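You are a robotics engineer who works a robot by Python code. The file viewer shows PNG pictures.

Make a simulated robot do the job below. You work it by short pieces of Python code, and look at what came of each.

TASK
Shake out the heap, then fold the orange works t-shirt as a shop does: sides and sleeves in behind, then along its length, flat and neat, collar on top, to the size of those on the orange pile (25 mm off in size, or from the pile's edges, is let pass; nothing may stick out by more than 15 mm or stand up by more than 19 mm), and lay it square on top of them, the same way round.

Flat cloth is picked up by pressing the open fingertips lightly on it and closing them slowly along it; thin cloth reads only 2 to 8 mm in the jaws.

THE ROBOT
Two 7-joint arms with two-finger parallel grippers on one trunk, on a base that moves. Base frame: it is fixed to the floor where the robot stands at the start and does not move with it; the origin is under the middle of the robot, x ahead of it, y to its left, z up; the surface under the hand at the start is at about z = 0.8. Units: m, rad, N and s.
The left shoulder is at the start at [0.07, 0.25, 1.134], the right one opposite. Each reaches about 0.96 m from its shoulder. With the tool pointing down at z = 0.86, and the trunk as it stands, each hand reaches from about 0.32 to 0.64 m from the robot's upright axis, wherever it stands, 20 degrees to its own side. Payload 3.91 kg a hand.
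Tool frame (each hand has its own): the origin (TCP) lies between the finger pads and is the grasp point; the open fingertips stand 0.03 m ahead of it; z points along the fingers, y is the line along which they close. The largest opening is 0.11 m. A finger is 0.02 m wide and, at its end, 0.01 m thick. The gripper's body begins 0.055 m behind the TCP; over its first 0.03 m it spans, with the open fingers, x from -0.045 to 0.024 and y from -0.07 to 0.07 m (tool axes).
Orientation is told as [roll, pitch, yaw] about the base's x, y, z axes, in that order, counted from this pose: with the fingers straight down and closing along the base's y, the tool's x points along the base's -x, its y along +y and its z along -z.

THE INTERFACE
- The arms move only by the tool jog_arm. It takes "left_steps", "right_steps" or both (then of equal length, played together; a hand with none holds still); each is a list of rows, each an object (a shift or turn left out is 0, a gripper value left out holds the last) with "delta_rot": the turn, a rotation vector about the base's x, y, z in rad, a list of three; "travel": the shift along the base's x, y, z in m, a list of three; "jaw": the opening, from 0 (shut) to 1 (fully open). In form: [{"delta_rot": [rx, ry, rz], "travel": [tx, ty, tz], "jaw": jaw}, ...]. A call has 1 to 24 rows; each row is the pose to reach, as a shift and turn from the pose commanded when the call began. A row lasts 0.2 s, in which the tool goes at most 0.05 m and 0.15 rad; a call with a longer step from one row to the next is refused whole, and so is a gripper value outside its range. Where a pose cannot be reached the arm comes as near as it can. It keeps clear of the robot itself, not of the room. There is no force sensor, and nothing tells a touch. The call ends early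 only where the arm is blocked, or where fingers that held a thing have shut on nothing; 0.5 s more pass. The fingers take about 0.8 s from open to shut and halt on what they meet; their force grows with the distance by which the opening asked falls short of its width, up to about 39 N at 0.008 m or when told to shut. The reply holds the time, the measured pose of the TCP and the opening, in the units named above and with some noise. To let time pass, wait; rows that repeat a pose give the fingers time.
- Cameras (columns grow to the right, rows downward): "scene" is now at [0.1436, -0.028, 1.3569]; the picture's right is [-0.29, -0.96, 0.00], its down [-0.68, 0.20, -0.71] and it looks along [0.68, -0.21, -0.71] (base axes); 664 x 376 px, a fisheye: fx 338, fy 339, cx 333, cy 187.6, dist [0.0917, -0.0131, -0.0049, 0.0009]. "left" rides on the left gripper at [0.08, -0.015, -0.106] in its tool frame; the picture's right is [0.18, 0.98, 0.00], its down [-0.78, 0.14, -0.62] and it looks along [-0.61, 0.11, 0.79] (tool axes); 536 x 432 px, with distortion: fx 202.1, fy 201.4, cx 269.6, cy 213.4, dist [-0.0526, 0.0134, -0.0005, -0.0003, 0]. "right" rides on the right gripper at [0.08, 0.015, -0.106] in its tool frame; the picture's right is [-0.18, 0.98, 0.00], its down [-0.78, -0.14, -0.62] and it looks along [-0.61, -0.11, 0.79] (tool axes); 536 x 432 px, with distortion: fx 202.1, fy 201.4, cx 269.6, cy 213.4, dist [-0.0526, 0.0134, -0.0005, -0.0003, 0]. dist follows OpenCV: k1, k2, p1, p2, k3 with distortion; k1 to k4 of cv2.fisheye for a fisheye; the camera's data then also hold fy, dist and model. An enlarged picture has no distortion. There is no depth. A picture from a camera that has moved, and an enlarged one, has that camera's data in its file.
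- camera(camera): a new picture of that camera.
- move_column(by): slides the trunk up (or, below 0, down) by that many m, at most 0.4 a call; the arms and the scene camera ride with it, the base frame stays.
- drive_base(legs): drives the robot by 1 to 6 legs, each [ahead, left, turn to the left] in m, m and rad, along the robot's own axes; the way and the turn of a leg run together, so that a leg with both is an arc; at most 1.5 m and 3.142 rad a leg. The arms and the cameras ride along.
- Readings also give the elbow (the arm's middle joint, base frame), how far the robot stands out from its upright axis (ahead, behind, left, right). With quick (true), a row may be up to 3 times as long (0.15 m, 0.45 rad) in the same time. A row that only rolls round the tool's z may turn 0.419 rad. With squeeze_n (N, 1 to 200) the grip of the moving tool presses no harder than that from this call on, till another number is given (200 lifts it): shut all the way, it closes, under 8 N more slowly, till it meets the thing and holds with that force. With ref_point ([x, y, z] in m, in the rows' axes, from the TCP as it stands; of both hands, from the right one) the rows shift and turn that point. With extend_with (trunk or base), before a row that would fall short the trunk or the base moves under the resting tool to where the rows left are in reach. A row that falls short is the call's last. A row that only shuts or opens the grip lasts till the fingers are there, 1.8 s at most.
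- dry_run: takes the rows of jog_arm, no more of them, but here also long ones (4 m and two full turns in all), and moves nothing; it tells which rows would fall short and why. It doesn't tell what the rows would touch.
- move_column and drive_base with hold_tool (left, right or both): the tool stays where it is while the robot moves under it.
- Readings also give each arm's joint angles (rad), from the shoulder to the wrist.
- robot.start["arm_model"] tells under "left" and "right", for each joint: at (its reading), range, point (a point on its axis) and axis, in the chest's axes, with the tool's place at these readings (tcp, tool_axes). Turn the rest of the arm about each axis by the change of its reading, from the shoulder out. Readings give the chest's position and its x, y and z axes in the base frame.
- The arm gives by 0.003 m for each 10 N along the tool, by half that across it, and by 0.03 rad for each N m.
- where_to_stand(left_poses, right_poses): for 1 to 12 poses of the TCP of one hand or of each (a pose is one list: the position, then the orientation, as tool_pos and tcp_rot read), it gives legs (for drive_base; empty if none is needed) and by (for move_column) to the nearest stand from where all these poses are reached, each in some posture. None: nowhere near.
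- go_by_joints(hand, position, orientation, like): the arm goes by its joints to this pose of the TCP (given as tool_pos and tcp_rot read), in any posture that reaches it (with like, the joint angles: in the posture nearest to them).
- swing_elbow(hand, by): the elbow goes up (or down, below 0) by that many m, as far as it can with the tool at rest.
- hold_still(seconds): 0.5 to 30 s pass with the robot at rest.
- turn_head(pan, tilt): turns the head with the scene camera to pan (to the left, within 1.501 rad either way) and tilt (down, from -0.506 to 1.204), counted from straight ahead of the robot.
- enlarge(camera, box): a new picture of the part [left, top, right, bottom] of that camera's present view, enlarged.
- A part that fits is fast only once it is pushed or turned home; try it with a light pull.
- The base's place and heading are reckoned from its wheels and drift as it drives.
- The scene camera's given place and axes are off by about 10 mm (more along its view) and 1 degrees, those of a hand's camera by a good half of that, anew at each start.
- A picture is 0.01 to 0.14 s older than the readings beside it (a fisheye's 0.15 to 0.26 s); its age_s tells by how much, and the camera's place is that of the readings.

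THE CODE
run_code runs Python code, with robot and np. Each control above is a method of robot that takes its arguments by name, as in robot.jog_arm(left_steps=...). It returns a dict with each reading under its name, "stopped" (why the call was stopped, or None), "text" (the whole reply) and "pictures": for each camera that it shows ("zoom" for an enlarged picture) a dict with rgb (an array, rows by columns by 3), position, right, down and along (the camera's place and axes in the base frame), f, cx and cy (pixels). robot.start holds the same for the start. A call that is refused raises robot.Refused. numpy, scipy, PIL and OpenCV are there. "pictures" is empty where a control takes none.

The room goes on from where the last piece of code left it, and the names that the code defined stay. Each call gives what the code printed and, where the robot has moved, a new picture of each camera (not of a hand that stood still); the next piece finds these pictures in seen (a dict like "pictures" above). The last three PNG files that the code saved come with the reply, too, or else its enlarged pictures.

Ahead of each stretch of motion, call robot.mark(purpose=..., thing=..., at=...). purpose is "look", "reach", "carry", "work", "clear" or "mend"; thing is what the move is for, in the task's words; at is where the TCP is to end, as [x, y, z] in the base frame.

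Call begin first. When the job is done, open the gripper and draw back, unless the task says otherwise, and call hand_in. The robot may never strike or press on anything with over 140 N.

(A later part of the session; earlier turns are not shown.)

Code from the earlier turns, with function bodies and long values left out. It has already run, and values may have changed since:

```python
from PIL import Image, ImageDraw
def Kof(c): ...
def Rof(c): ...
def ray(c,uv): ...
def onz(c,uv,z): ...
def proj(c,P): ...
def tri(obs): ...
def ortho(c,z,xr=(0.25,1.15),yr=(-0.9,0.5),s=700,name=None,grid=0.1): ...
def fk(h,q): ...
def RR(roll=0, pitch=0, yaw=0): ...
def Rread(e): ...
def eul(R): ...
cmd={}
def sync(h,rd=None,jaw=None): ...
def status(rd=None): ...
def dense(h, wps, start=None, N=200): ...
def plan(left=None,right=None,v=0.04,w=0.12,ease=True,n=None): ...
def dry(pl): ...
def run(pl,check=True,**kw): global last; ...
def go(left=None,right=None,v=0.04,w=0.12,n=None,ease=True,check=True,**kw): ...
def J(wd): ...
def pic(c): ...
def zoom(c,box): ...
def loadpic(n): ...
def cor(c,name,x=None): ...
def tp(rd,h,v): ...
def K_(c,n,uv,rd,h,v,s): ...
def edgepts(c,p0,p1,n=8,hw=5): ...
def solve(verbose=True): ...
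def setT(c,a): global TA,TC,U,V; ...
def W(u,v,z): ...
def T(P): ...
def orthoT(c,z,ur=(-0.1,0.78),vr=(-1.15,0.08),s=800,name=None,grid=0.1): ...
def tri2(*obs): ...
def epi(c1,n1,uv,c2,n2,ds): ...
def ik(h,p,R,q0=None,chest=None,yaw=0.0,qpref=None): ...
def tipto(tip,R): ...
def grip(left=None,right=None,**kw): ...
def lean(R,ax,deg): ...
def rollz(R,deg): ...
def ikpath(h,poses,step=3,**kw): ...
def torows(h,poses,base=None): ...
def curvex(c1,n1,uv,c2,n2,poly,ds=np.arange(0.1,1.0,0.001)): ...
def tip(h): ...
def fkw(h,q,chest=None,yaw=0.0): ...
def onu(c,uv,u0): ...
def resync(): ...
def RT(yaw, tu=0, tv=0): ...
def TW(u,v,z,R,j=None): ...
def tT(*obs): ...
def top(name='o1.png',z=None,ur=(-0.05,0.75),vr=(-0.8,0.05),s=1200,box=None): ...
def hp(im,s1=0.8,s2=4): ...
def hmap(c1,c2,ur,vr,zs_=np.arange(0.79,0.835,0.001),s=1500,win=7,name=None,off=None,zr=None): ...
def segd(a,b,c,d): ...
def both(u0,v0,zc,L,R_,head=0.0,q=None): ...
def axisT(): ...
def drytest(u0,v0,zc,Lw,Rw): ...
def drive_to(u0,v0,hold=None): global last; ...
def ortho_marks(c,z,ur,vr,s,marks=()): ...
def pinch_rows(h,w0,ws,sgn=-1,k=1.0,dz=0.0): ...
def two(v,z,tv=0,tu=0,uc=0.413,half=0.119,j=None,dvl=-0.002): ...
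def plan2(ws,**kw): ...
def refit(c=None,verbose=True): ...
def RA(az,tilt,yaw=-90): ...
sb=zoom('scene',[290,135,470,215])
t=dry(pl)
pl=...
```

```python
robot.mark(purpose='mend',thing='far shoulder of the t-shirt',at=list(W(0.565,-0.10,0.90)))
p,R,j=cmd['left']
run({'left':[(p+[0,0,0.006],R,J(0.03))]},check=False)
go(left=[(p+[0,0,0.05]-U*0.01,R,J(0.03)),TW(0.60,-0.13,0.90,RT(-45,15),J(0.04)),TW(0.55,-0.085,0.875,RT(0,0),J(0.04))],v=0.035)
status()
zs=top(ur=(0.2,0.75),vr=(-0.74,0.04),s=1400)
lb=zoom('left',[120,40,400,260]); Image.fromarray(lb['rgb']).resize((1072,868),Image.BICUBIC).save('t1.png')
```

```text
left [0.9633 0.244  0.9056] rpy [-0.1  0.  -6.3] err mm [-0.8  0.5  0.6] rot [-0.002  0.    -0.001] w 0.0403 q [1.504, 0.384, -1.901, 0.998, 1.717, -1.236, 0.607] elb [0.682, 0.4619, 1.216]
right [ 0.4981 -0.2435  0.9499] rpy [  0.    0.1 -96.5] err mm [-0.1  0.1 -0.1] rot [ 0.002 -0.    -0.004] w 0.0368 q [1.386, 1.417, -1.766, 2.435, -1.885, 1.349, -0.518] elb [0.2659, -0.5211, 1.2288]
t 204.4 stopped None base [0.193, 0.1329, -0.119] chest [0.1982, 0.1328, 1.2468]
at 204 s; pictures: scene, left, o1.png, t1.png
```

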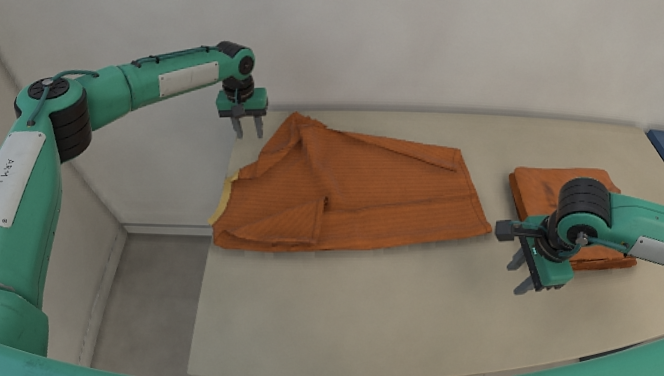

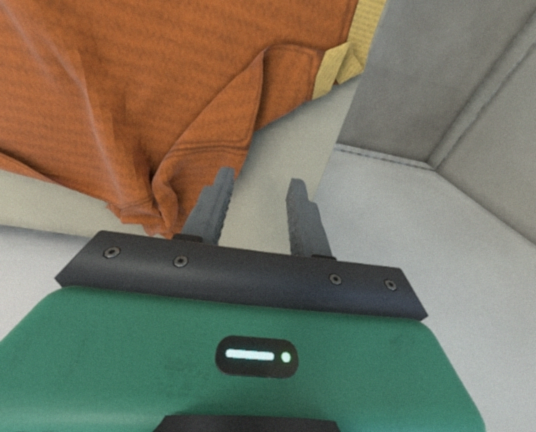

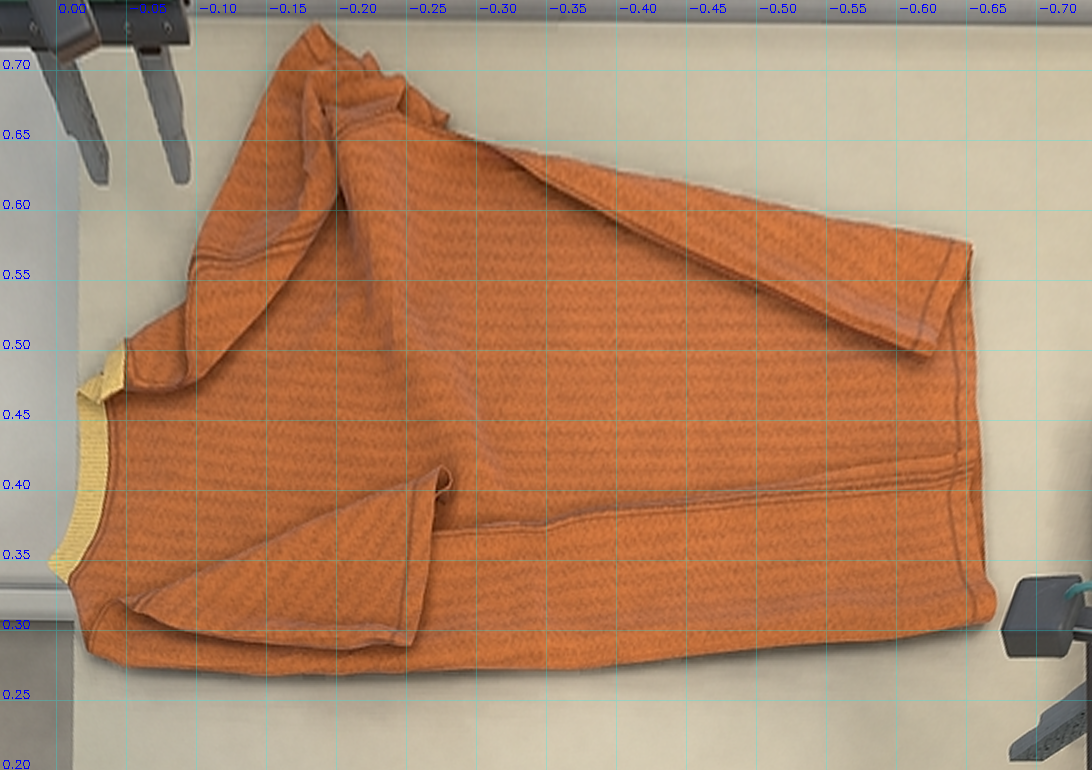

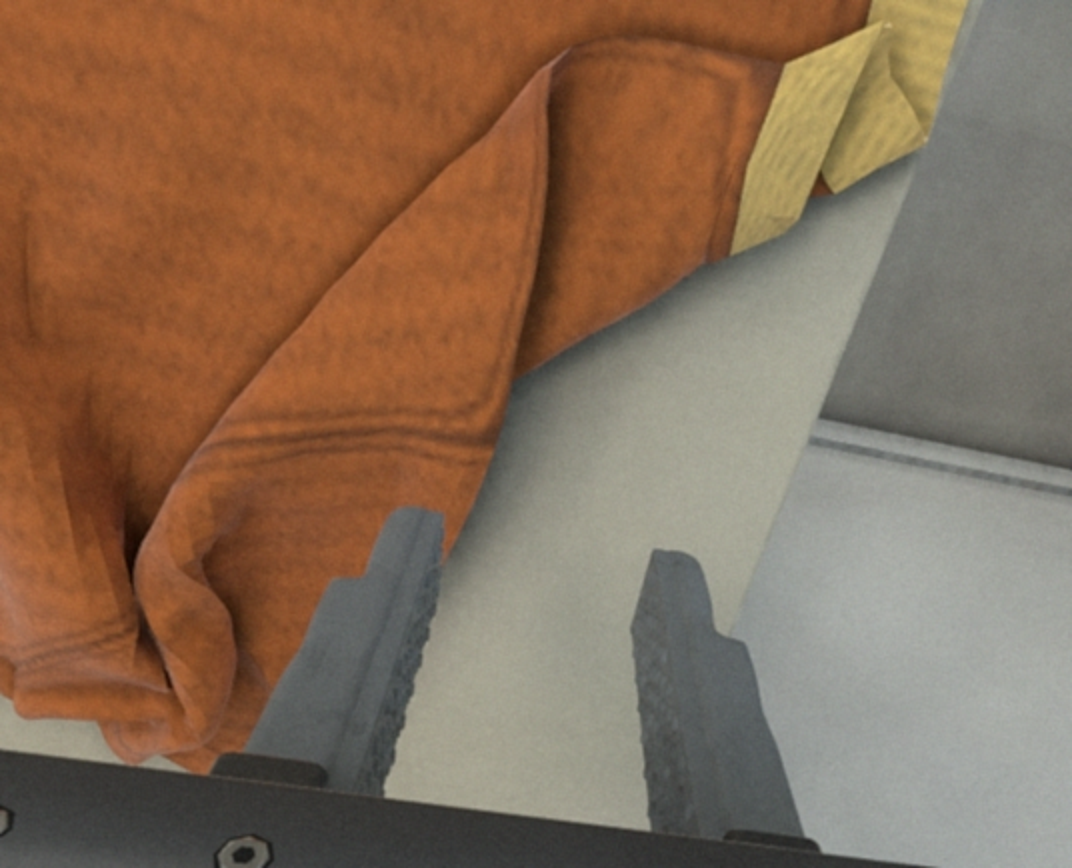

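```python
sb=zoom('scene',[265,100,345,160]); lb2=zoom('left',[90,130,250,245]); sa=zoom('scene',[420,135,480,185])
Image.fromarray(np.hstack([sb['rgb'],sa['rgb']])).save('t1.png');Image.fromarray(lb2['rgb']).resize((1072,868),Image.BICUBIC).save('t2.png')
# column face from the right camera
print(cor(pic('right'),'right')['position'])
```

```text
[ 0.5174601  -0.1677608   1.05042214]
at 204 s; pictures: t1.png, t2.png
```

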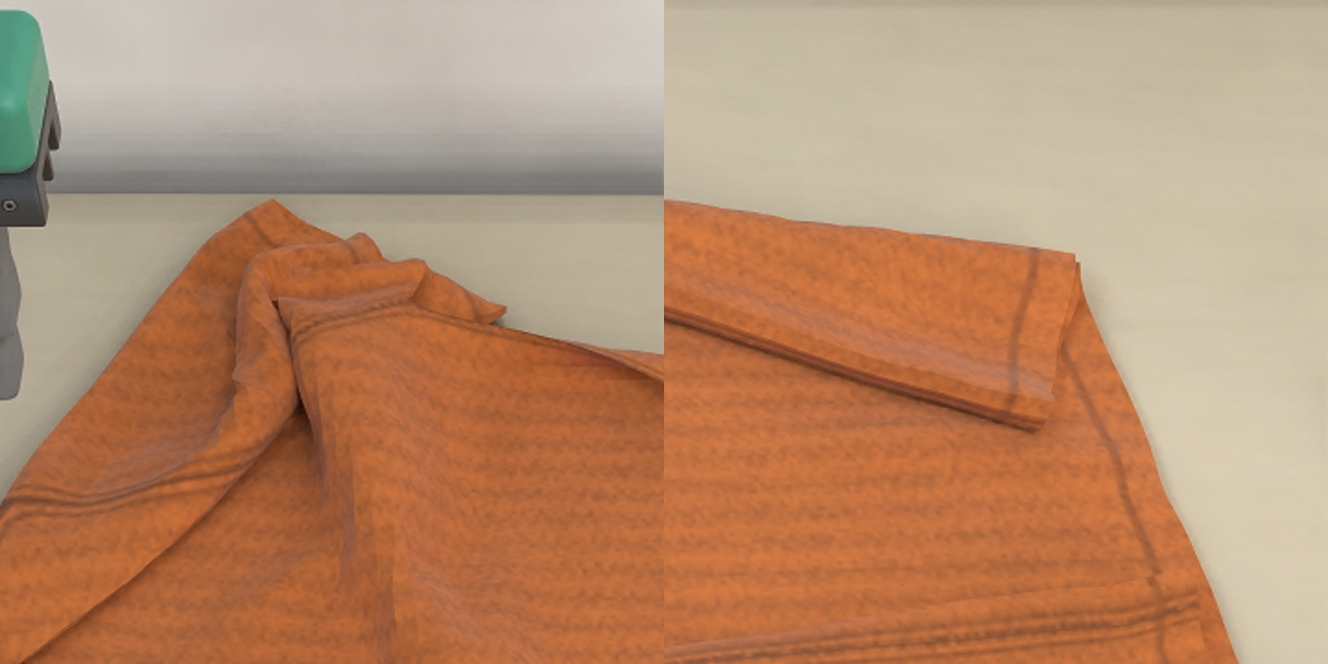

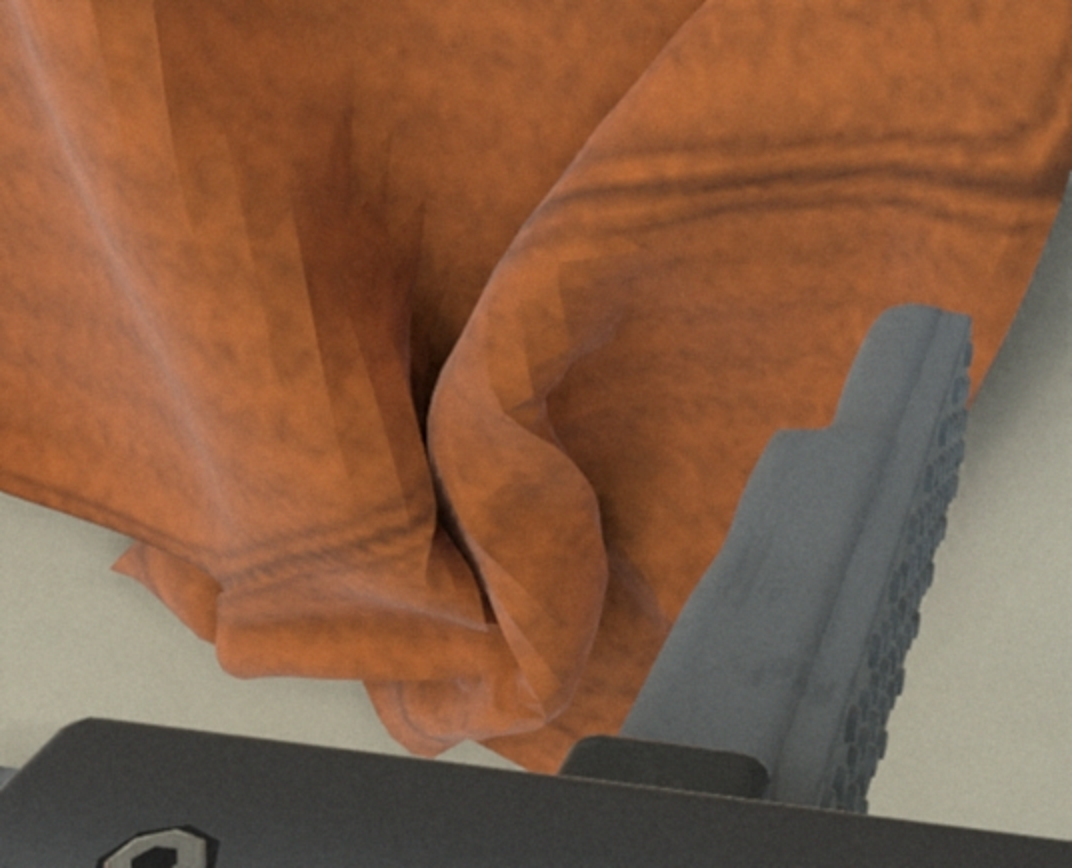

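```python
robot.mark(purpose='mend',thing='far cuff and far hem corner, to fold the far side afresh',at=list(W(0.69,-0.186,0.86)))
drive_to(-0.172,-0.385)
RLp=RT(0,32); RRp=RT(-117)
pl=plan(left=[TW(0.66,-0.186,0.88,RT(0,22),J(0.05)),TW(0.69,-0.186,0.85,RLp,J(0.05))],right=[TW(0.38,-0.64,0.90,RT(-105),J(0.034)),TW(0.49,-0.612,0.85,RRp,J(0.032))],v=0.035)
run(pl); status()
lb=zoom('left',[170,70,370,240]); rb=zoom('right',[180,80,380,250]); sb2=zoom('scene',[225,100,305,160]); sa2=zoom('scene',[375,135,445,195])
Image.fromarray(np.hstack([lb['rgb'],rb['rgb']])).save('t1.png'); Image.fromarray(np.hstack([sb2['rgb'],sa2['rgb']])).save('t2.png')
```

```text
axis [-0.168 -0.385  0.   ] head -0.3 stopped None tips [[ 0.583 -0.191  0.876]] [[ 0.174 -0.727  0.919]]
left [1.0769 0.1303 0.8757] rpy [  0.  -32.1  -6.4] err mm [0.4 0.7 0.3] rot [-0.    -0.001 -0.002] w 0.0502 q [1.454, 0.361, -1.991, 0.967, 1.271, -0.705, 0.895] elb [0.7029, 0.3461, 1.1948]
right [ 0.847  -0.2729  0.8811] rpy [ 1.000e-01 -4.000e-01 -1.231e+02] err mm [-0.   0.9  1.1] rot [-0.007  0.002  0.002] w 0.0339 q [1.344, 0.627, -1.667, 1.412, -1.728, 1.319, -0.293] elb [0.556, -0.4851, 1.17]
t 209.7 stopped None base [0.2177, 0.0239, -0.114] chest [0.2217, 0.0244, 1.2474]
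at 210 s; pictures: scene, right, left, t1.png, t2.png
```

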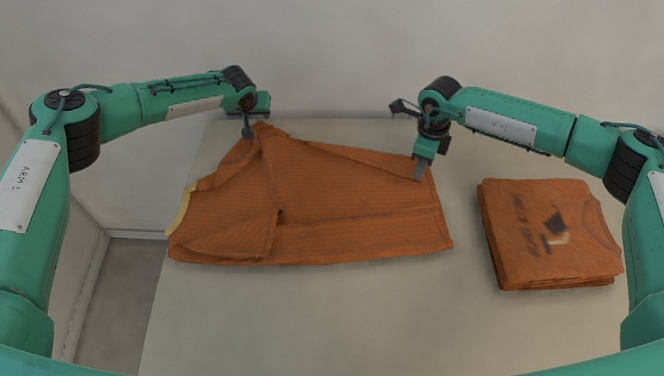

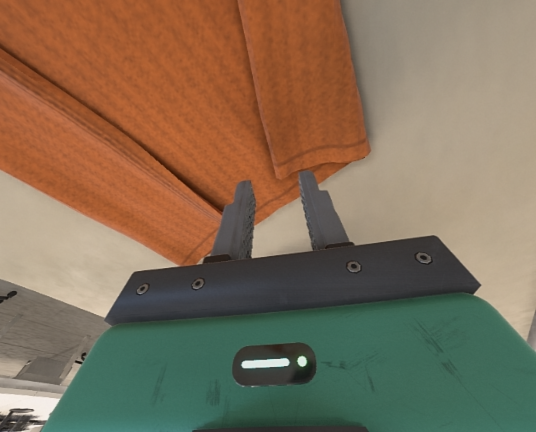

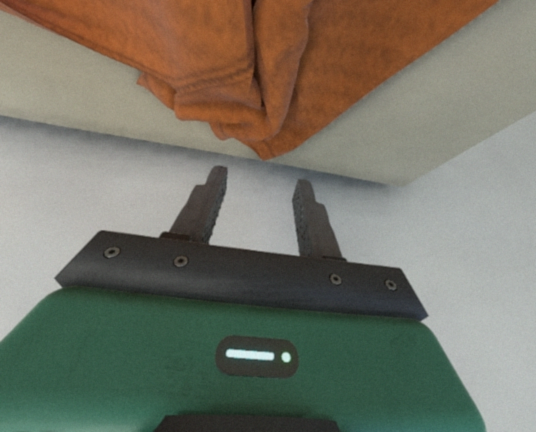

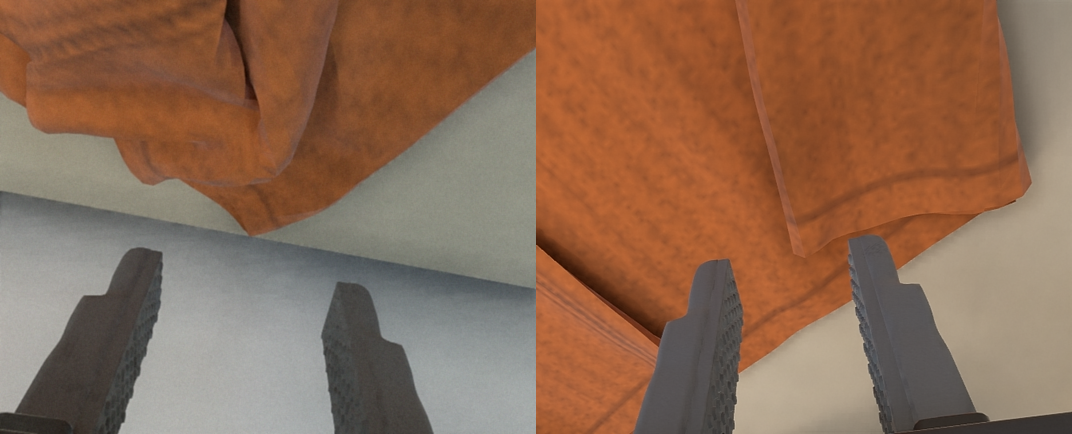

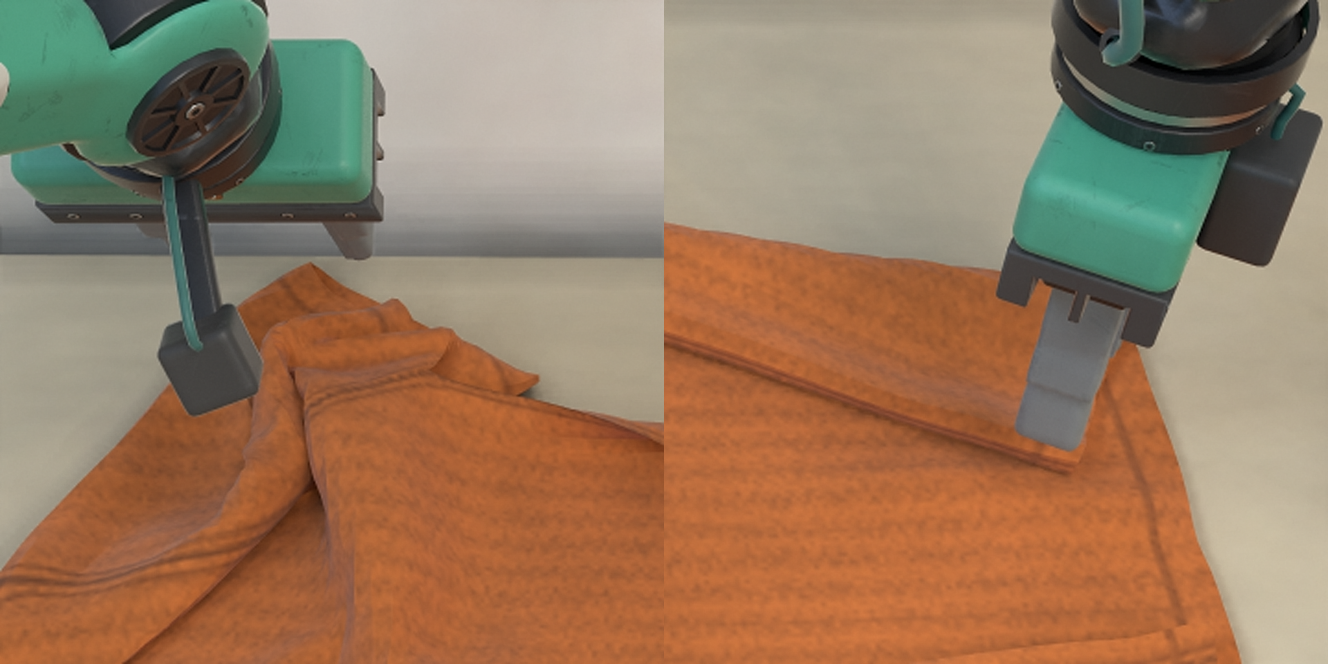

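```python
print('tip',tT((sb2,'scene',(312,262)),(lb,'left',(251,235))))
print('tip old',tT((sb,'scene',(274,199)),(lb,'left',(251,235))))
print('crumple',tT((sb2,'scene',(397,299)),(lb,'left',(146,183))))
print('hem corner',tT((sa2,'scene',(412,467)),(rb,'right',(263,256))))
c=cor(lb,'left')
for z in (0.80,0.81): print(z,np.round(T(onz(c,[(251,235),(330,208),(400,156),(185,185),(290,175),(0,192),(535,287)],z)),3).tolist())
Z,Q=hmap(cor(sa2,'scene'),cor(rb,'right'),(0.43,0.58),(-0.67,-0.53),s=3500,win=7,name='t1.png',zs_=np.arange(0.79,0.83,0.001))
```

```text
tip (array([ 0.7399, -0.1845,  0.7948]), [[-0.7, -0.9], [-0.5, -1.0]])
tip old (array([ 0.7487, -0.1846,  0.7886]), [[-2.0, -1.2], [-1.6, -1.4]])
crumple (array([ 0.7035, -0.2241,  0.807 ]), [[0.1, 0.6], [0.1, 0.7]])
hem corner (array([ 0.4861, -0.6217,  0.8098]), [[8.5, -2.8], [-4.7, -6.0]])
0.8 [[0.733, -0.185, 0.8], [0.708, -0.158, 0.8], [0.677, -0.143, 0.8], [0.709, -0.212, 0.8], [0.694, -0.176, 0.8], [0.733, -0.285, 0.8], [0.735, -0.056, 0.8]]
0.81 [[0.718, -0.185, 0.81], [0.695, -0.161, 0.81], [0.667, -0.147, 0.81], [0.697, -0.21, 0.81], [0.683, -0.177, 0.81], [0.719, -0.277, 0.81], [0.721, -0.067, 0.81]]
off -0.002 parallax [-0.99  0.01] meanQ 0.4847909
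at 210 s; pictures: t1.png
```

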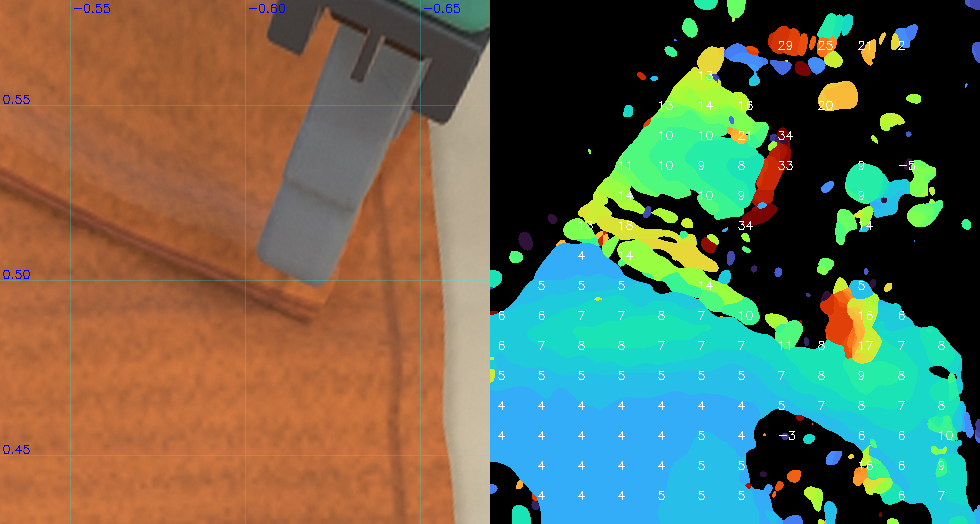

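```python
RRp=RA(-25,-5)
go(left=[TW(0.709,-0.183,0.825,RLp,J(0.044)),TW(0.715,-0.183,0.803,RLp,J(0.044))],right=[TW(0.497,-0.6125,0.825,RRp,J(0.032)),TW(0.497,-0.6125,0.807,RRp,J(0.032))],v=0.013)
status()
lb=zoom('left',[190,110,340,240]); rb=zoom('right',[200,110,350,240])
Image.fromarray(np.hstack([lb['rgb'],rb['rgb']])).save('t1.png')
```

```text
left [1.1022 0.1307 0.8287] rpy [  0.  -31.8  -6.5] err mm [0.6 0.8 0.3] rot [ 0.     0.003 -0.005] w 0.0442 q [1.328, 0.246, -1.92, 0.674, 1.368, -0.651, 0.677] elb [0.6999, 0.3011, 1.1471]
right [ 0.8556 -0.2754  0.8379] rpy [  -5.    -0.3 -121.3] err mm [-0.6  1.   1. ] rot [-0.004  0.002 -0.001] w 0.0339 q [1.278, 0.565, -1.656, 1.248, -1.66, 1.302, -0.443] elb [0.564, -0.465, 1.1451]
t 211.8 stopped None base [0.2177, 0.0239, -0.114] chest [0.2213, 0.0245, 1.2474]
at 212 s; pictures: scene, right, left, t1.png
```

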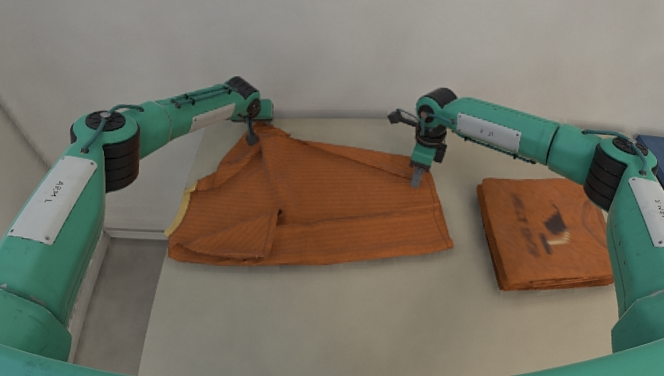

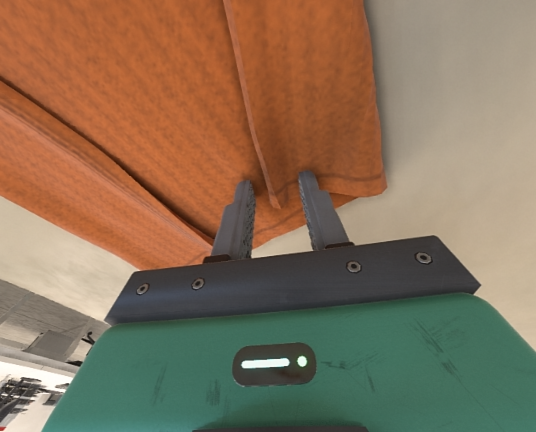

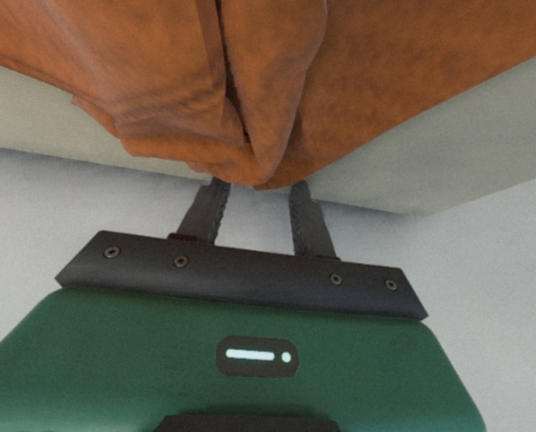

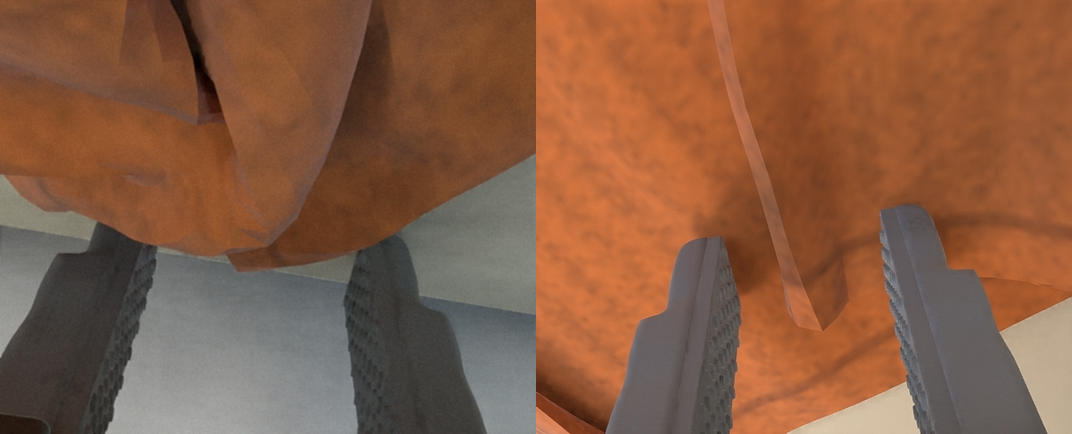

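```python
go(left=[TW(0.714,-0.183,0.7998,RLp,J(0.044))],v=0.01); status()
run({'left':pinch_rows('left',0.044,[0.036,0.028,0.02,0.011,0.0],sgn=0),'right':pinch_rows('right',0.032,[0.027,0.022,0.016,0.01,0.0],sgn=1,k=0.7)},check=False)
grip(left=0.0,right=0.0); status()
lb=zoom('left',[190,110,340,240]); rb=zoom('right',[200,110,350,240])
Image.fromarray(np.hstack([lb['rgb'],rb['rgb']])).save('t1.png')
```

```text
left [1.1016 0.1304 0.8284] rpy [ -0.2 -32.   -6.3] err mm [1.  0.4 3.2] rot [-0.003  0.001 -0.003] w 0.0442 q [1.326, 0.248, -1.92, 0.675, 1.365, -0.646, 0.684] elb [0.6999, 0.3011, 1.1471]
right [ 0.8553 -0.2753  0.8381] rpy [  -4.9   -0.3 -121.3] err mm [-0.9  1.1  1.2] rot [-0.005  0.001 -0.001] w 0.0339 q [1.276, 0.565, -1.656, 1.246, -1.66, 1.302, -0.443] elb [0.564, -0.465, 1.1451]
t 212.3 stopped None base [0.2177, 0.0239, -0.114] chest [0.2209, 0.0243, 1.2477]
widths 0.0032 0.0029 t 214.0
left [1.1007 0.1291 0.8284] rpy [ -0.3 -32.4  -6. ] err mm [ 0.1 -0.9  3.2] rot [-0.005 -0.006  0.002] w 0.0032 q [1.328, 0.25, -1.922, 0.684, 1.351, -0.642, 0.707] elb [0.7, 0.302, 1.1471]
right [ 0.8632 -0.2803  0.8367] rpy [  -5.1   -0.2 -121.3] err mm [-1.   1.   0.6] rot [-0.003  0.004 -0.001] w 0.0029 q [1.274, 0.552, -1.651, 1.203, -1.651, 1.304, -0.476] elb [0.5669, -0.4611, 1.144]
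t 214.0 stopped None base [0.2177, 0.0239, -0.114] chest [0.2205, 0.0242, 1.2476]
at 214 s; pictures: scene, right, left, t1.png
```

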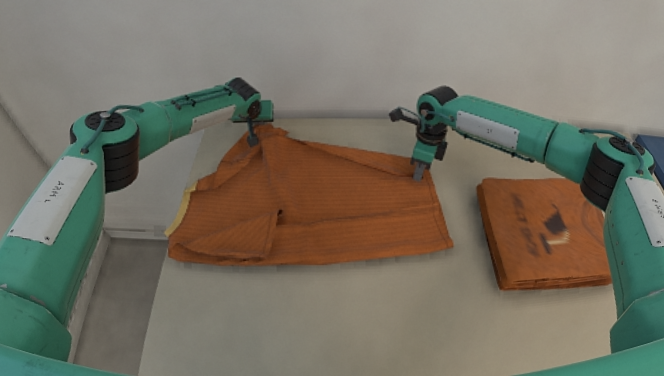

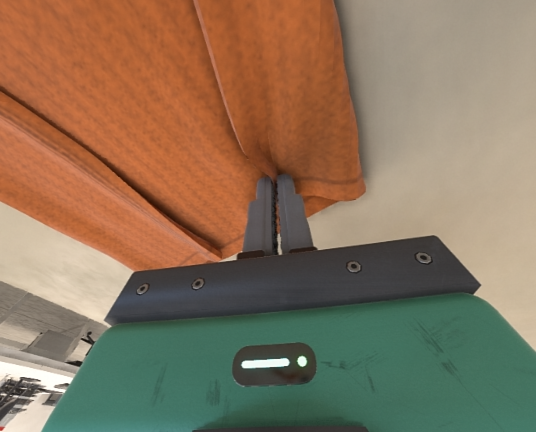

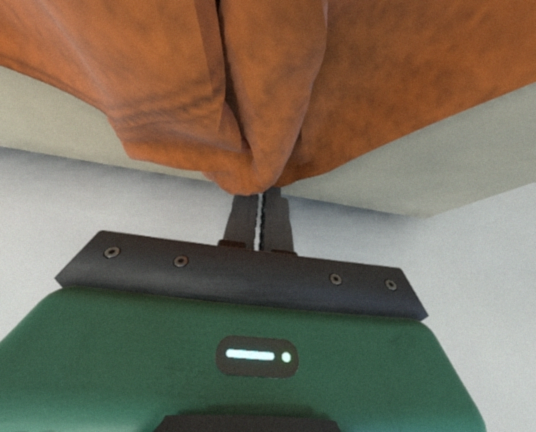

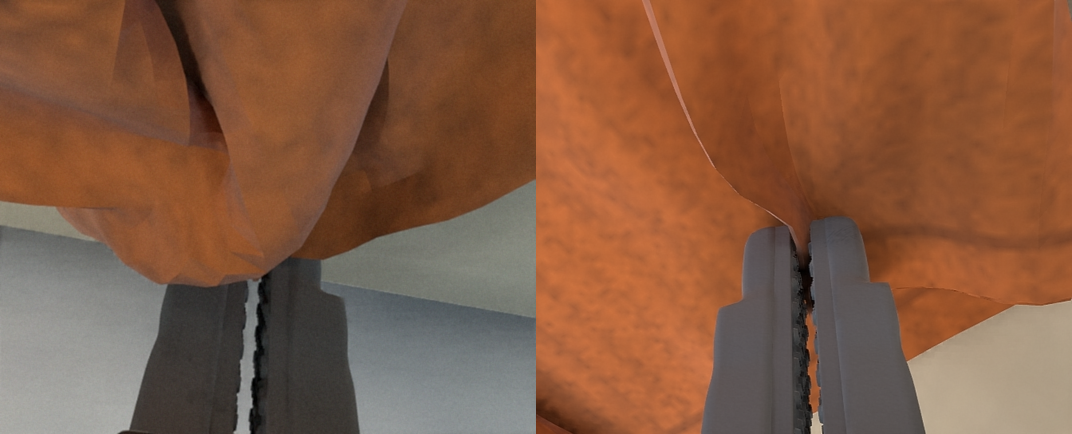

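```python
go(left=[TW(0.705,-0.165,0.885,RT(0,35))],right=[TW(0.535,-0.635,0.84,RA(-15,0))],v=0.02); status()
s1=zoom('scene',[160,80,470,290])
lb=zoom('left',[130,20,390,240]); rb=zoom('right',[150,60,400,260])
Image.fromarray(np.hstack([lb['rgb'],rb['rgb']])).save('t1.png'); Image.fromarray(s1['rgb']).resize((1200,1200),Image.BICUBIC).crop((0,200,1200,1000)).save('t2.png')
```

```text
left [1.0917 0.1495 0.9091] rpy [ -0.2 -34.8  -6. ] err mm [-0.7  0.5 -0.5] rot [-0.002  0.003  0.002] w 0.0032 q [1.492, 0.405, -1.974, 0.995, 1.25, -0.7, 0.89] elb [0.701, 0.3629, 1.21]
right [ 0.8886 -0.3003  0.8704] rpy [-1.000e-01 -2.000e-01 -1.115e+02] err mm [-0.7  1.3  0.4] rot [-0.003  0.003 -0.004] w 0.0029 q [1.333, 0.569, -1.653, 1.206, -1.691, 1.304, -0.649] elb [0.569, -0.4669, 1.164]
t 216.3 stopped None base [0.2177, 0.0239, -0.114] chest [0.2219, 0.0246, 1.247]
at 216 s; pictures: scene, right, left, t1.png, t2.png
```

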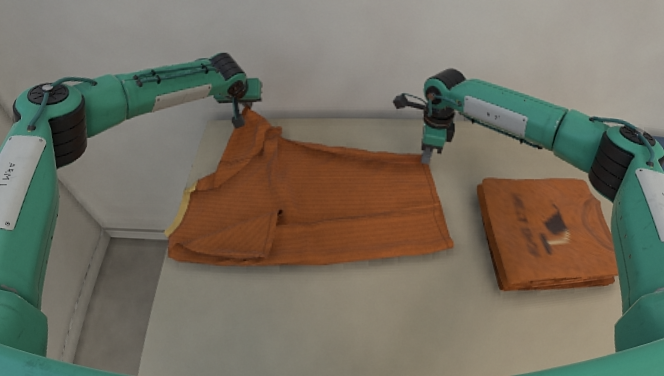

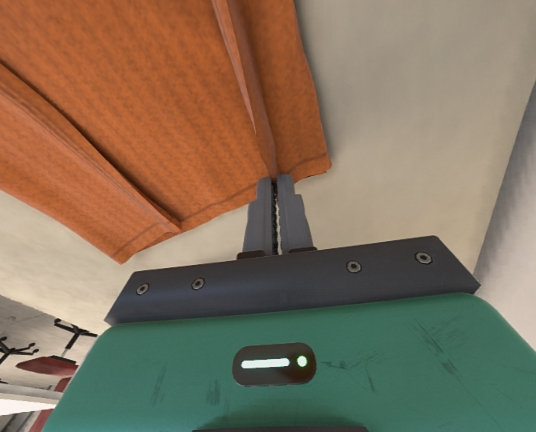

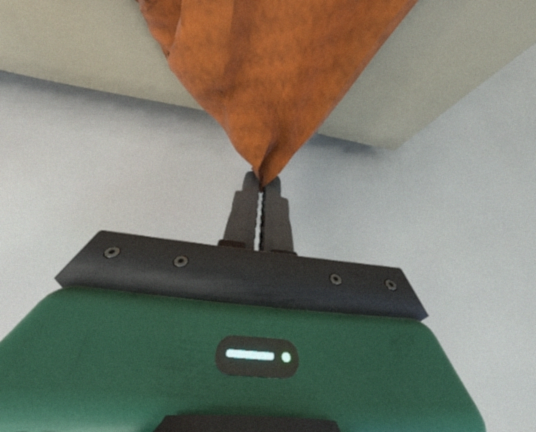

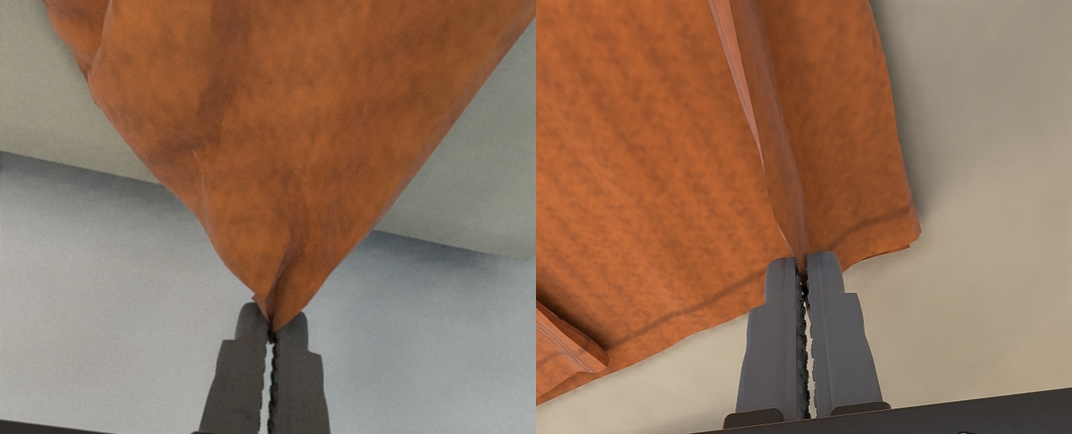

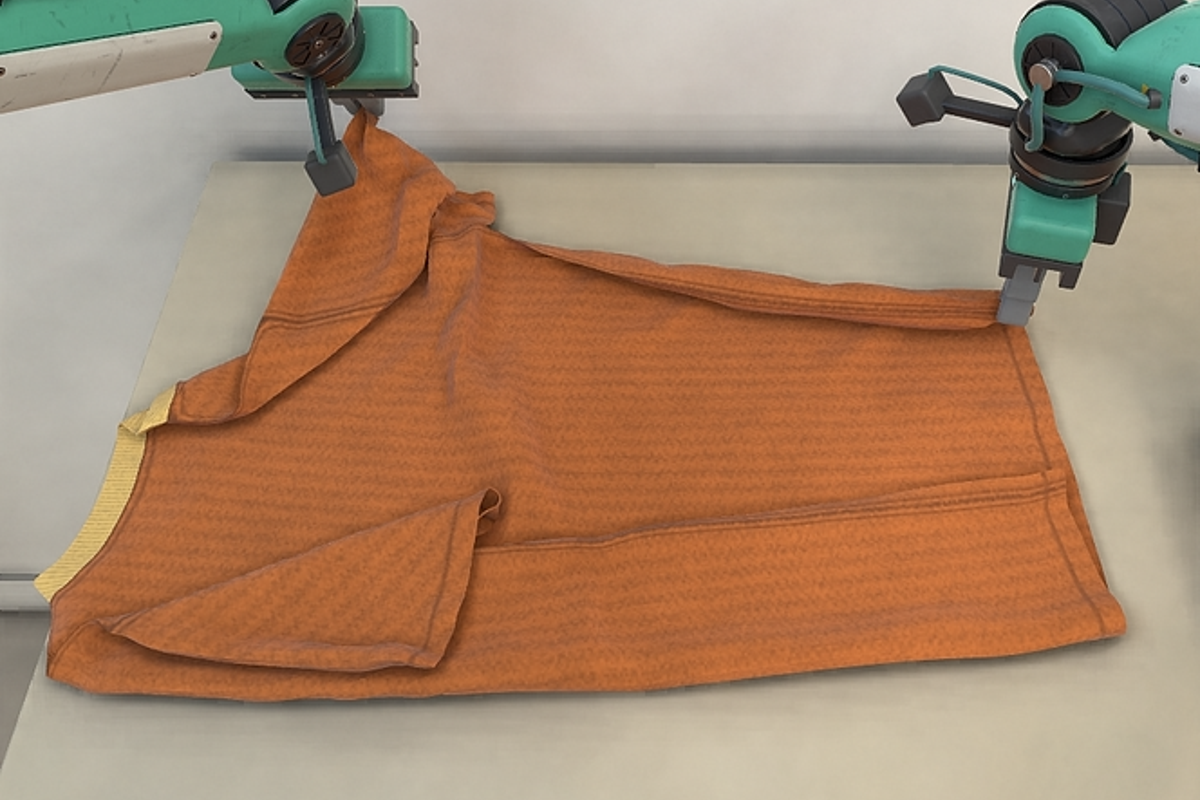

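```python
go(left=[TW(0.705,-0.135,0.985,RT(0,40))],right=[TW(0.62,-0.657,0.855,RA(0,15))],v=0.025); status()
s1=zoom('scene',[160,60,470,290])
Image.fromarray(s1['rgb']).resize((1200,1200),Image.BICUBIC).crop((0,150,1200,1050)).save('t2.png')
```

```text
left [1.0935 0.179  1.0081] rpy [ -0.3 -40.   -6. ] err mm [-0.1 -0.1  0.1] rot [-0.004  0.001  0.001] w 0.0032 q [1.656, 0.529, -1.995, 1.18, 1.211, -0.73, 0.944] elb [0.6869, 0.4101, 1.27]
right [ 0.9628 -0.3311  0.8844] rpy [ 15.    0.1 -96.4] err mm [-0.8  0.7  0.4] rot [ 0.002 -0.    -0.003] w 0.0029 q [1.346, 0.541, -1.642, 1.075, -1.808, 1.089, -0.965] elb [0.5758, -0.4578, 1.1671]
t 218.6 stopped None base [0.2177, 0.0239, -0.114] chest [0.222, 0.0248, 1.247]
at 219 s; pictures: scene, right, left, t2.png
```

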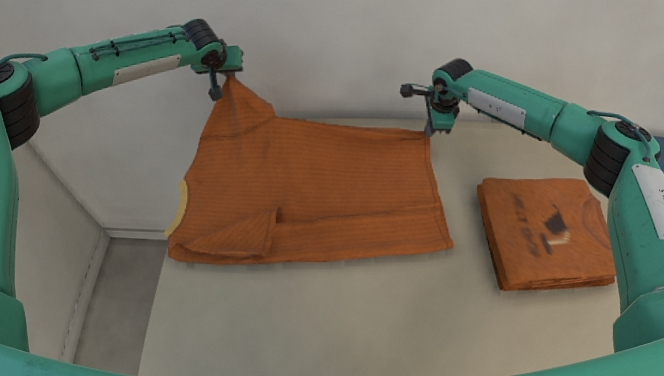

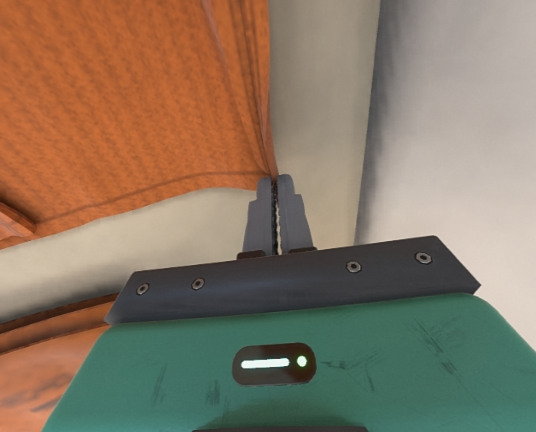

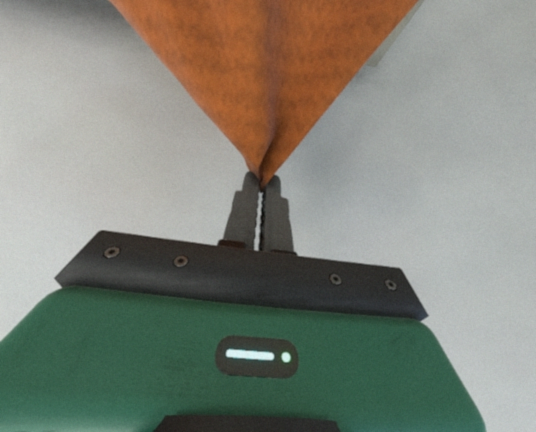

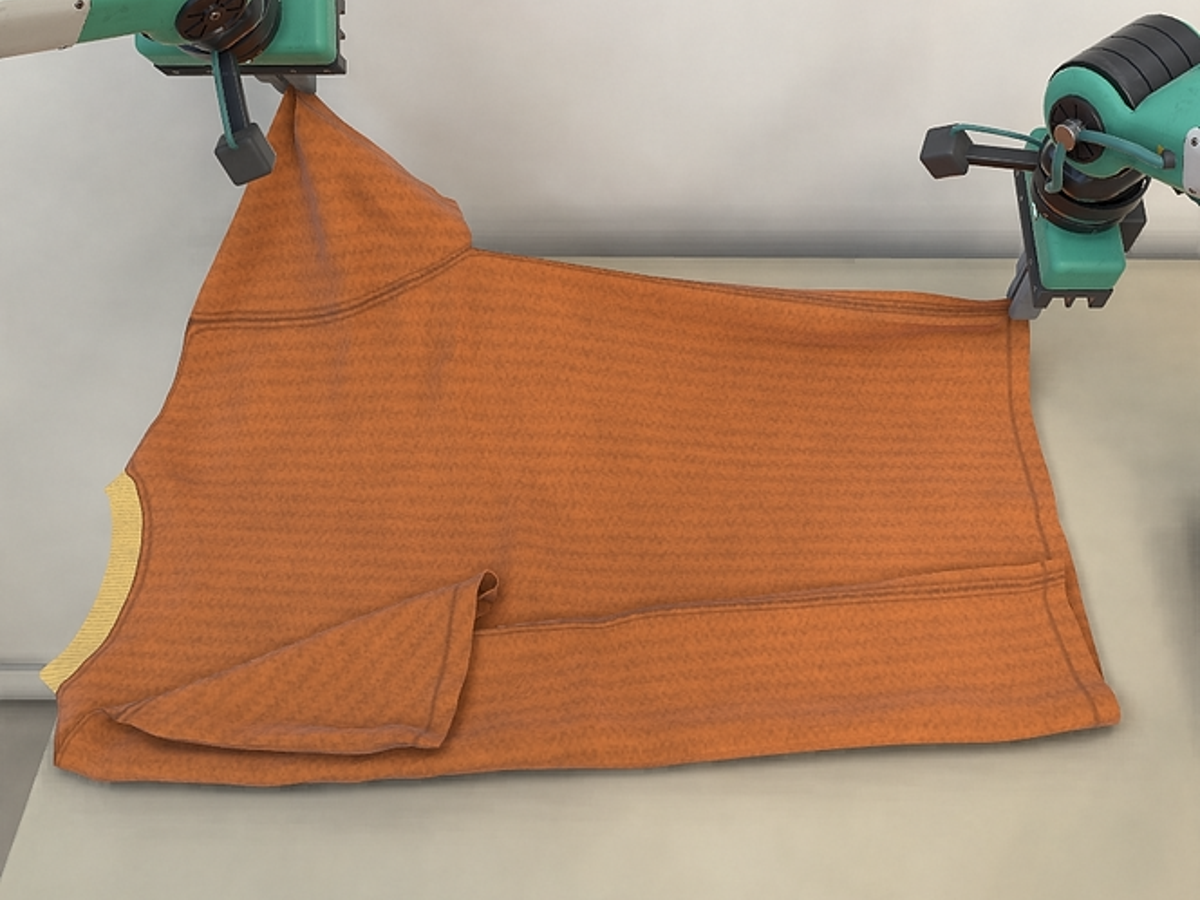

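```python
robot.mark(purpose='work',thing='fold the far side and sleeve in',at=list(W(0.37,-0.14,0.91)))
Lw=[TW(0.57,-0.135,1.02,RT(0,25)),TW(0.45,-0.138,0.965,RT(0,15)),TW(0.372,-0.14,0.89,RT(0,15))]
Rw=[TW(0.585,-0.658,0.875,RA(0,18)),TW(0.535,-0.658,0.853,RA(0,25)),TW(0.507,-0.658,0.825,RA(0,30))]
go(left=Lw,right=Rw,v=0.03); status()
zs=top(ur=(0.2,0.66),vr=(-0.74,0.04),s=1400)
```

```text
left [0.7729 0.2097 0.9189] rpy [ -0.2 -15.   -6.1] err mm [-0.5  0.6 -0.1] rot [-0.003  0.     0.002] w 0.0032 q [1.695, 0.88, -2.14, 2.054, 1.126, -1.033, 1.335] elb [0.614, 0.53, 1.27]
right [ 0.843  -0.3185  0.8521] rpy [ 30.1  -0.3 -96.5] err mm [-1.   1.2  1.1] rot [-0.005 -0.001 -0.004] w 0.0029 q [1.258, 0.827, -1.74, 1.679, -2.365, 0.937, -0.394] elb [0.4929, -0.5409, 1.1569]
t 222.0 stopped None base [0.2177, 0.0239, -0.114] chest [0.2207, 0.0251, 1.2469]
at 222 s; pictures: scene, right, left, o1.png
```

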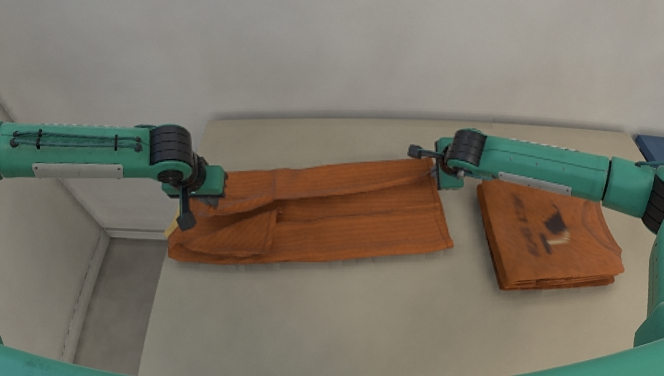

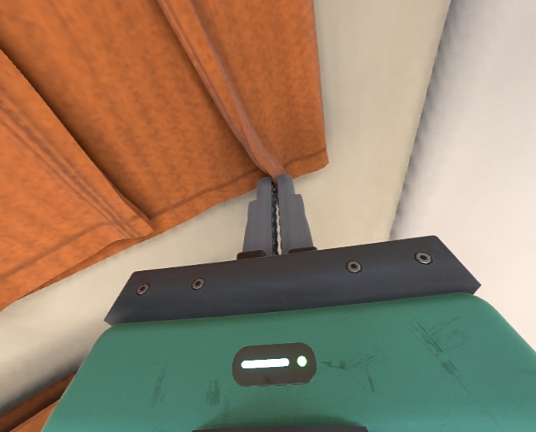

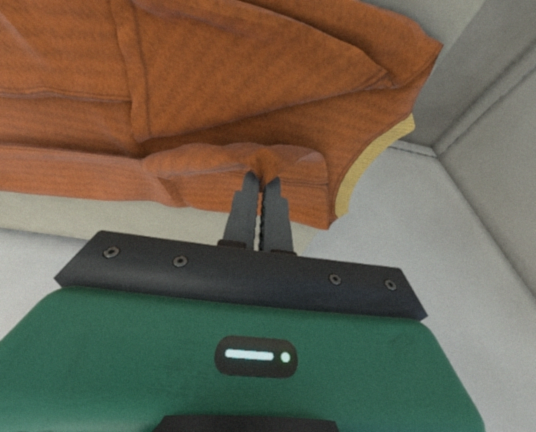

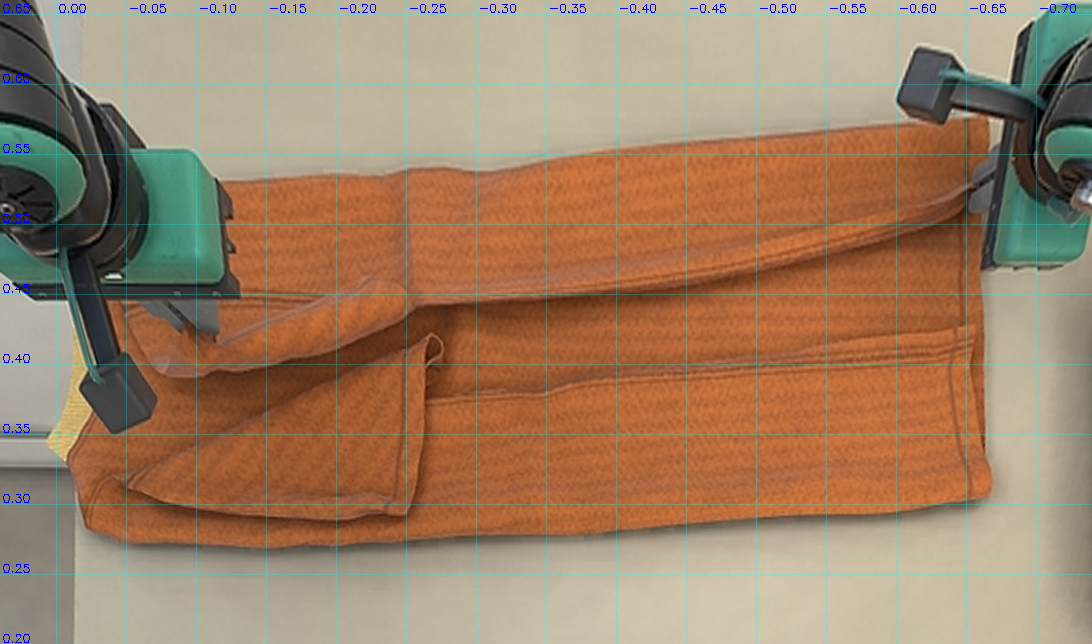

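```python
robot.mark(purpose='mend',thing='far side fold, 2 cm further out',at=list(W(0.41,-0.135,0.92)))
Lw=[TW(0.46,-0.135,0.965,RT(0,15)),TW(0.54,-0.133,1.0,RT(0,20)),TW(0.62,-0.133,0.945,RT(0,25)),TW(0.555,-0.133,0.97,RT(0,20)),TW(0.47,-0.133,0.92,RT(0,15)),TW(0.425,-0.133,0.89,RT(0,15))]
Rw=[TW(0.52,-0.66,0.838,RA(0,28)),TW(0.56,-0.662,0.862,RA(0,22)),TW(0.60,-0.662,0.852,RA(0,20)),TW(0.57,-0.662,0.862,RA(0,22)),TW(0.535,-0.662,0.845,RA(0,27)),TW(0.513,-0.662,0.825,RA(0,30))]
go(left=Lw,right=Rw,v=0.03); status()
zs=top(ur=(0.2,0.66),vr=(-0.74,0.04),s=1400)
lb=zoom('left',[120,60,460,250]);orthoT(cor(lb,'left'),0.803,(0.25,0.6),(-0.35,0.04),2000,'t1.png',0.05);
```

```text
left [0.8264 0.2103 0.9191] rpy [ -0.2 -15.   -6.2] err mm [-0.5  0.   0.1] rot [-0.003  0.     0.   ] w 0.0032 q [1.689, 0.831, -2.112, 1.895, 1.225, -1.0, 1.203] elb [0.627, 0.515, 1.2691]
right [ 0.8486 -0.3236  0.8512] rpy [ 30.1  -0.1 -96.2] err mm [-0.9  0.8  0.2] rot [-0.001 -0.001  0.001] w 0.0029 q [1.267, 0.827, -1.745, 1.662, -2.344, 0.92, -0.417] elb [0.494, -0.5409, 1.1571]
t 226.1 stopped None base [0.2177, 0.0239, -0.114] chest [0.2204, 0.0248, 1.245]
at 227 s; pictures: scene, right, left, o1.png, t1.png
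```

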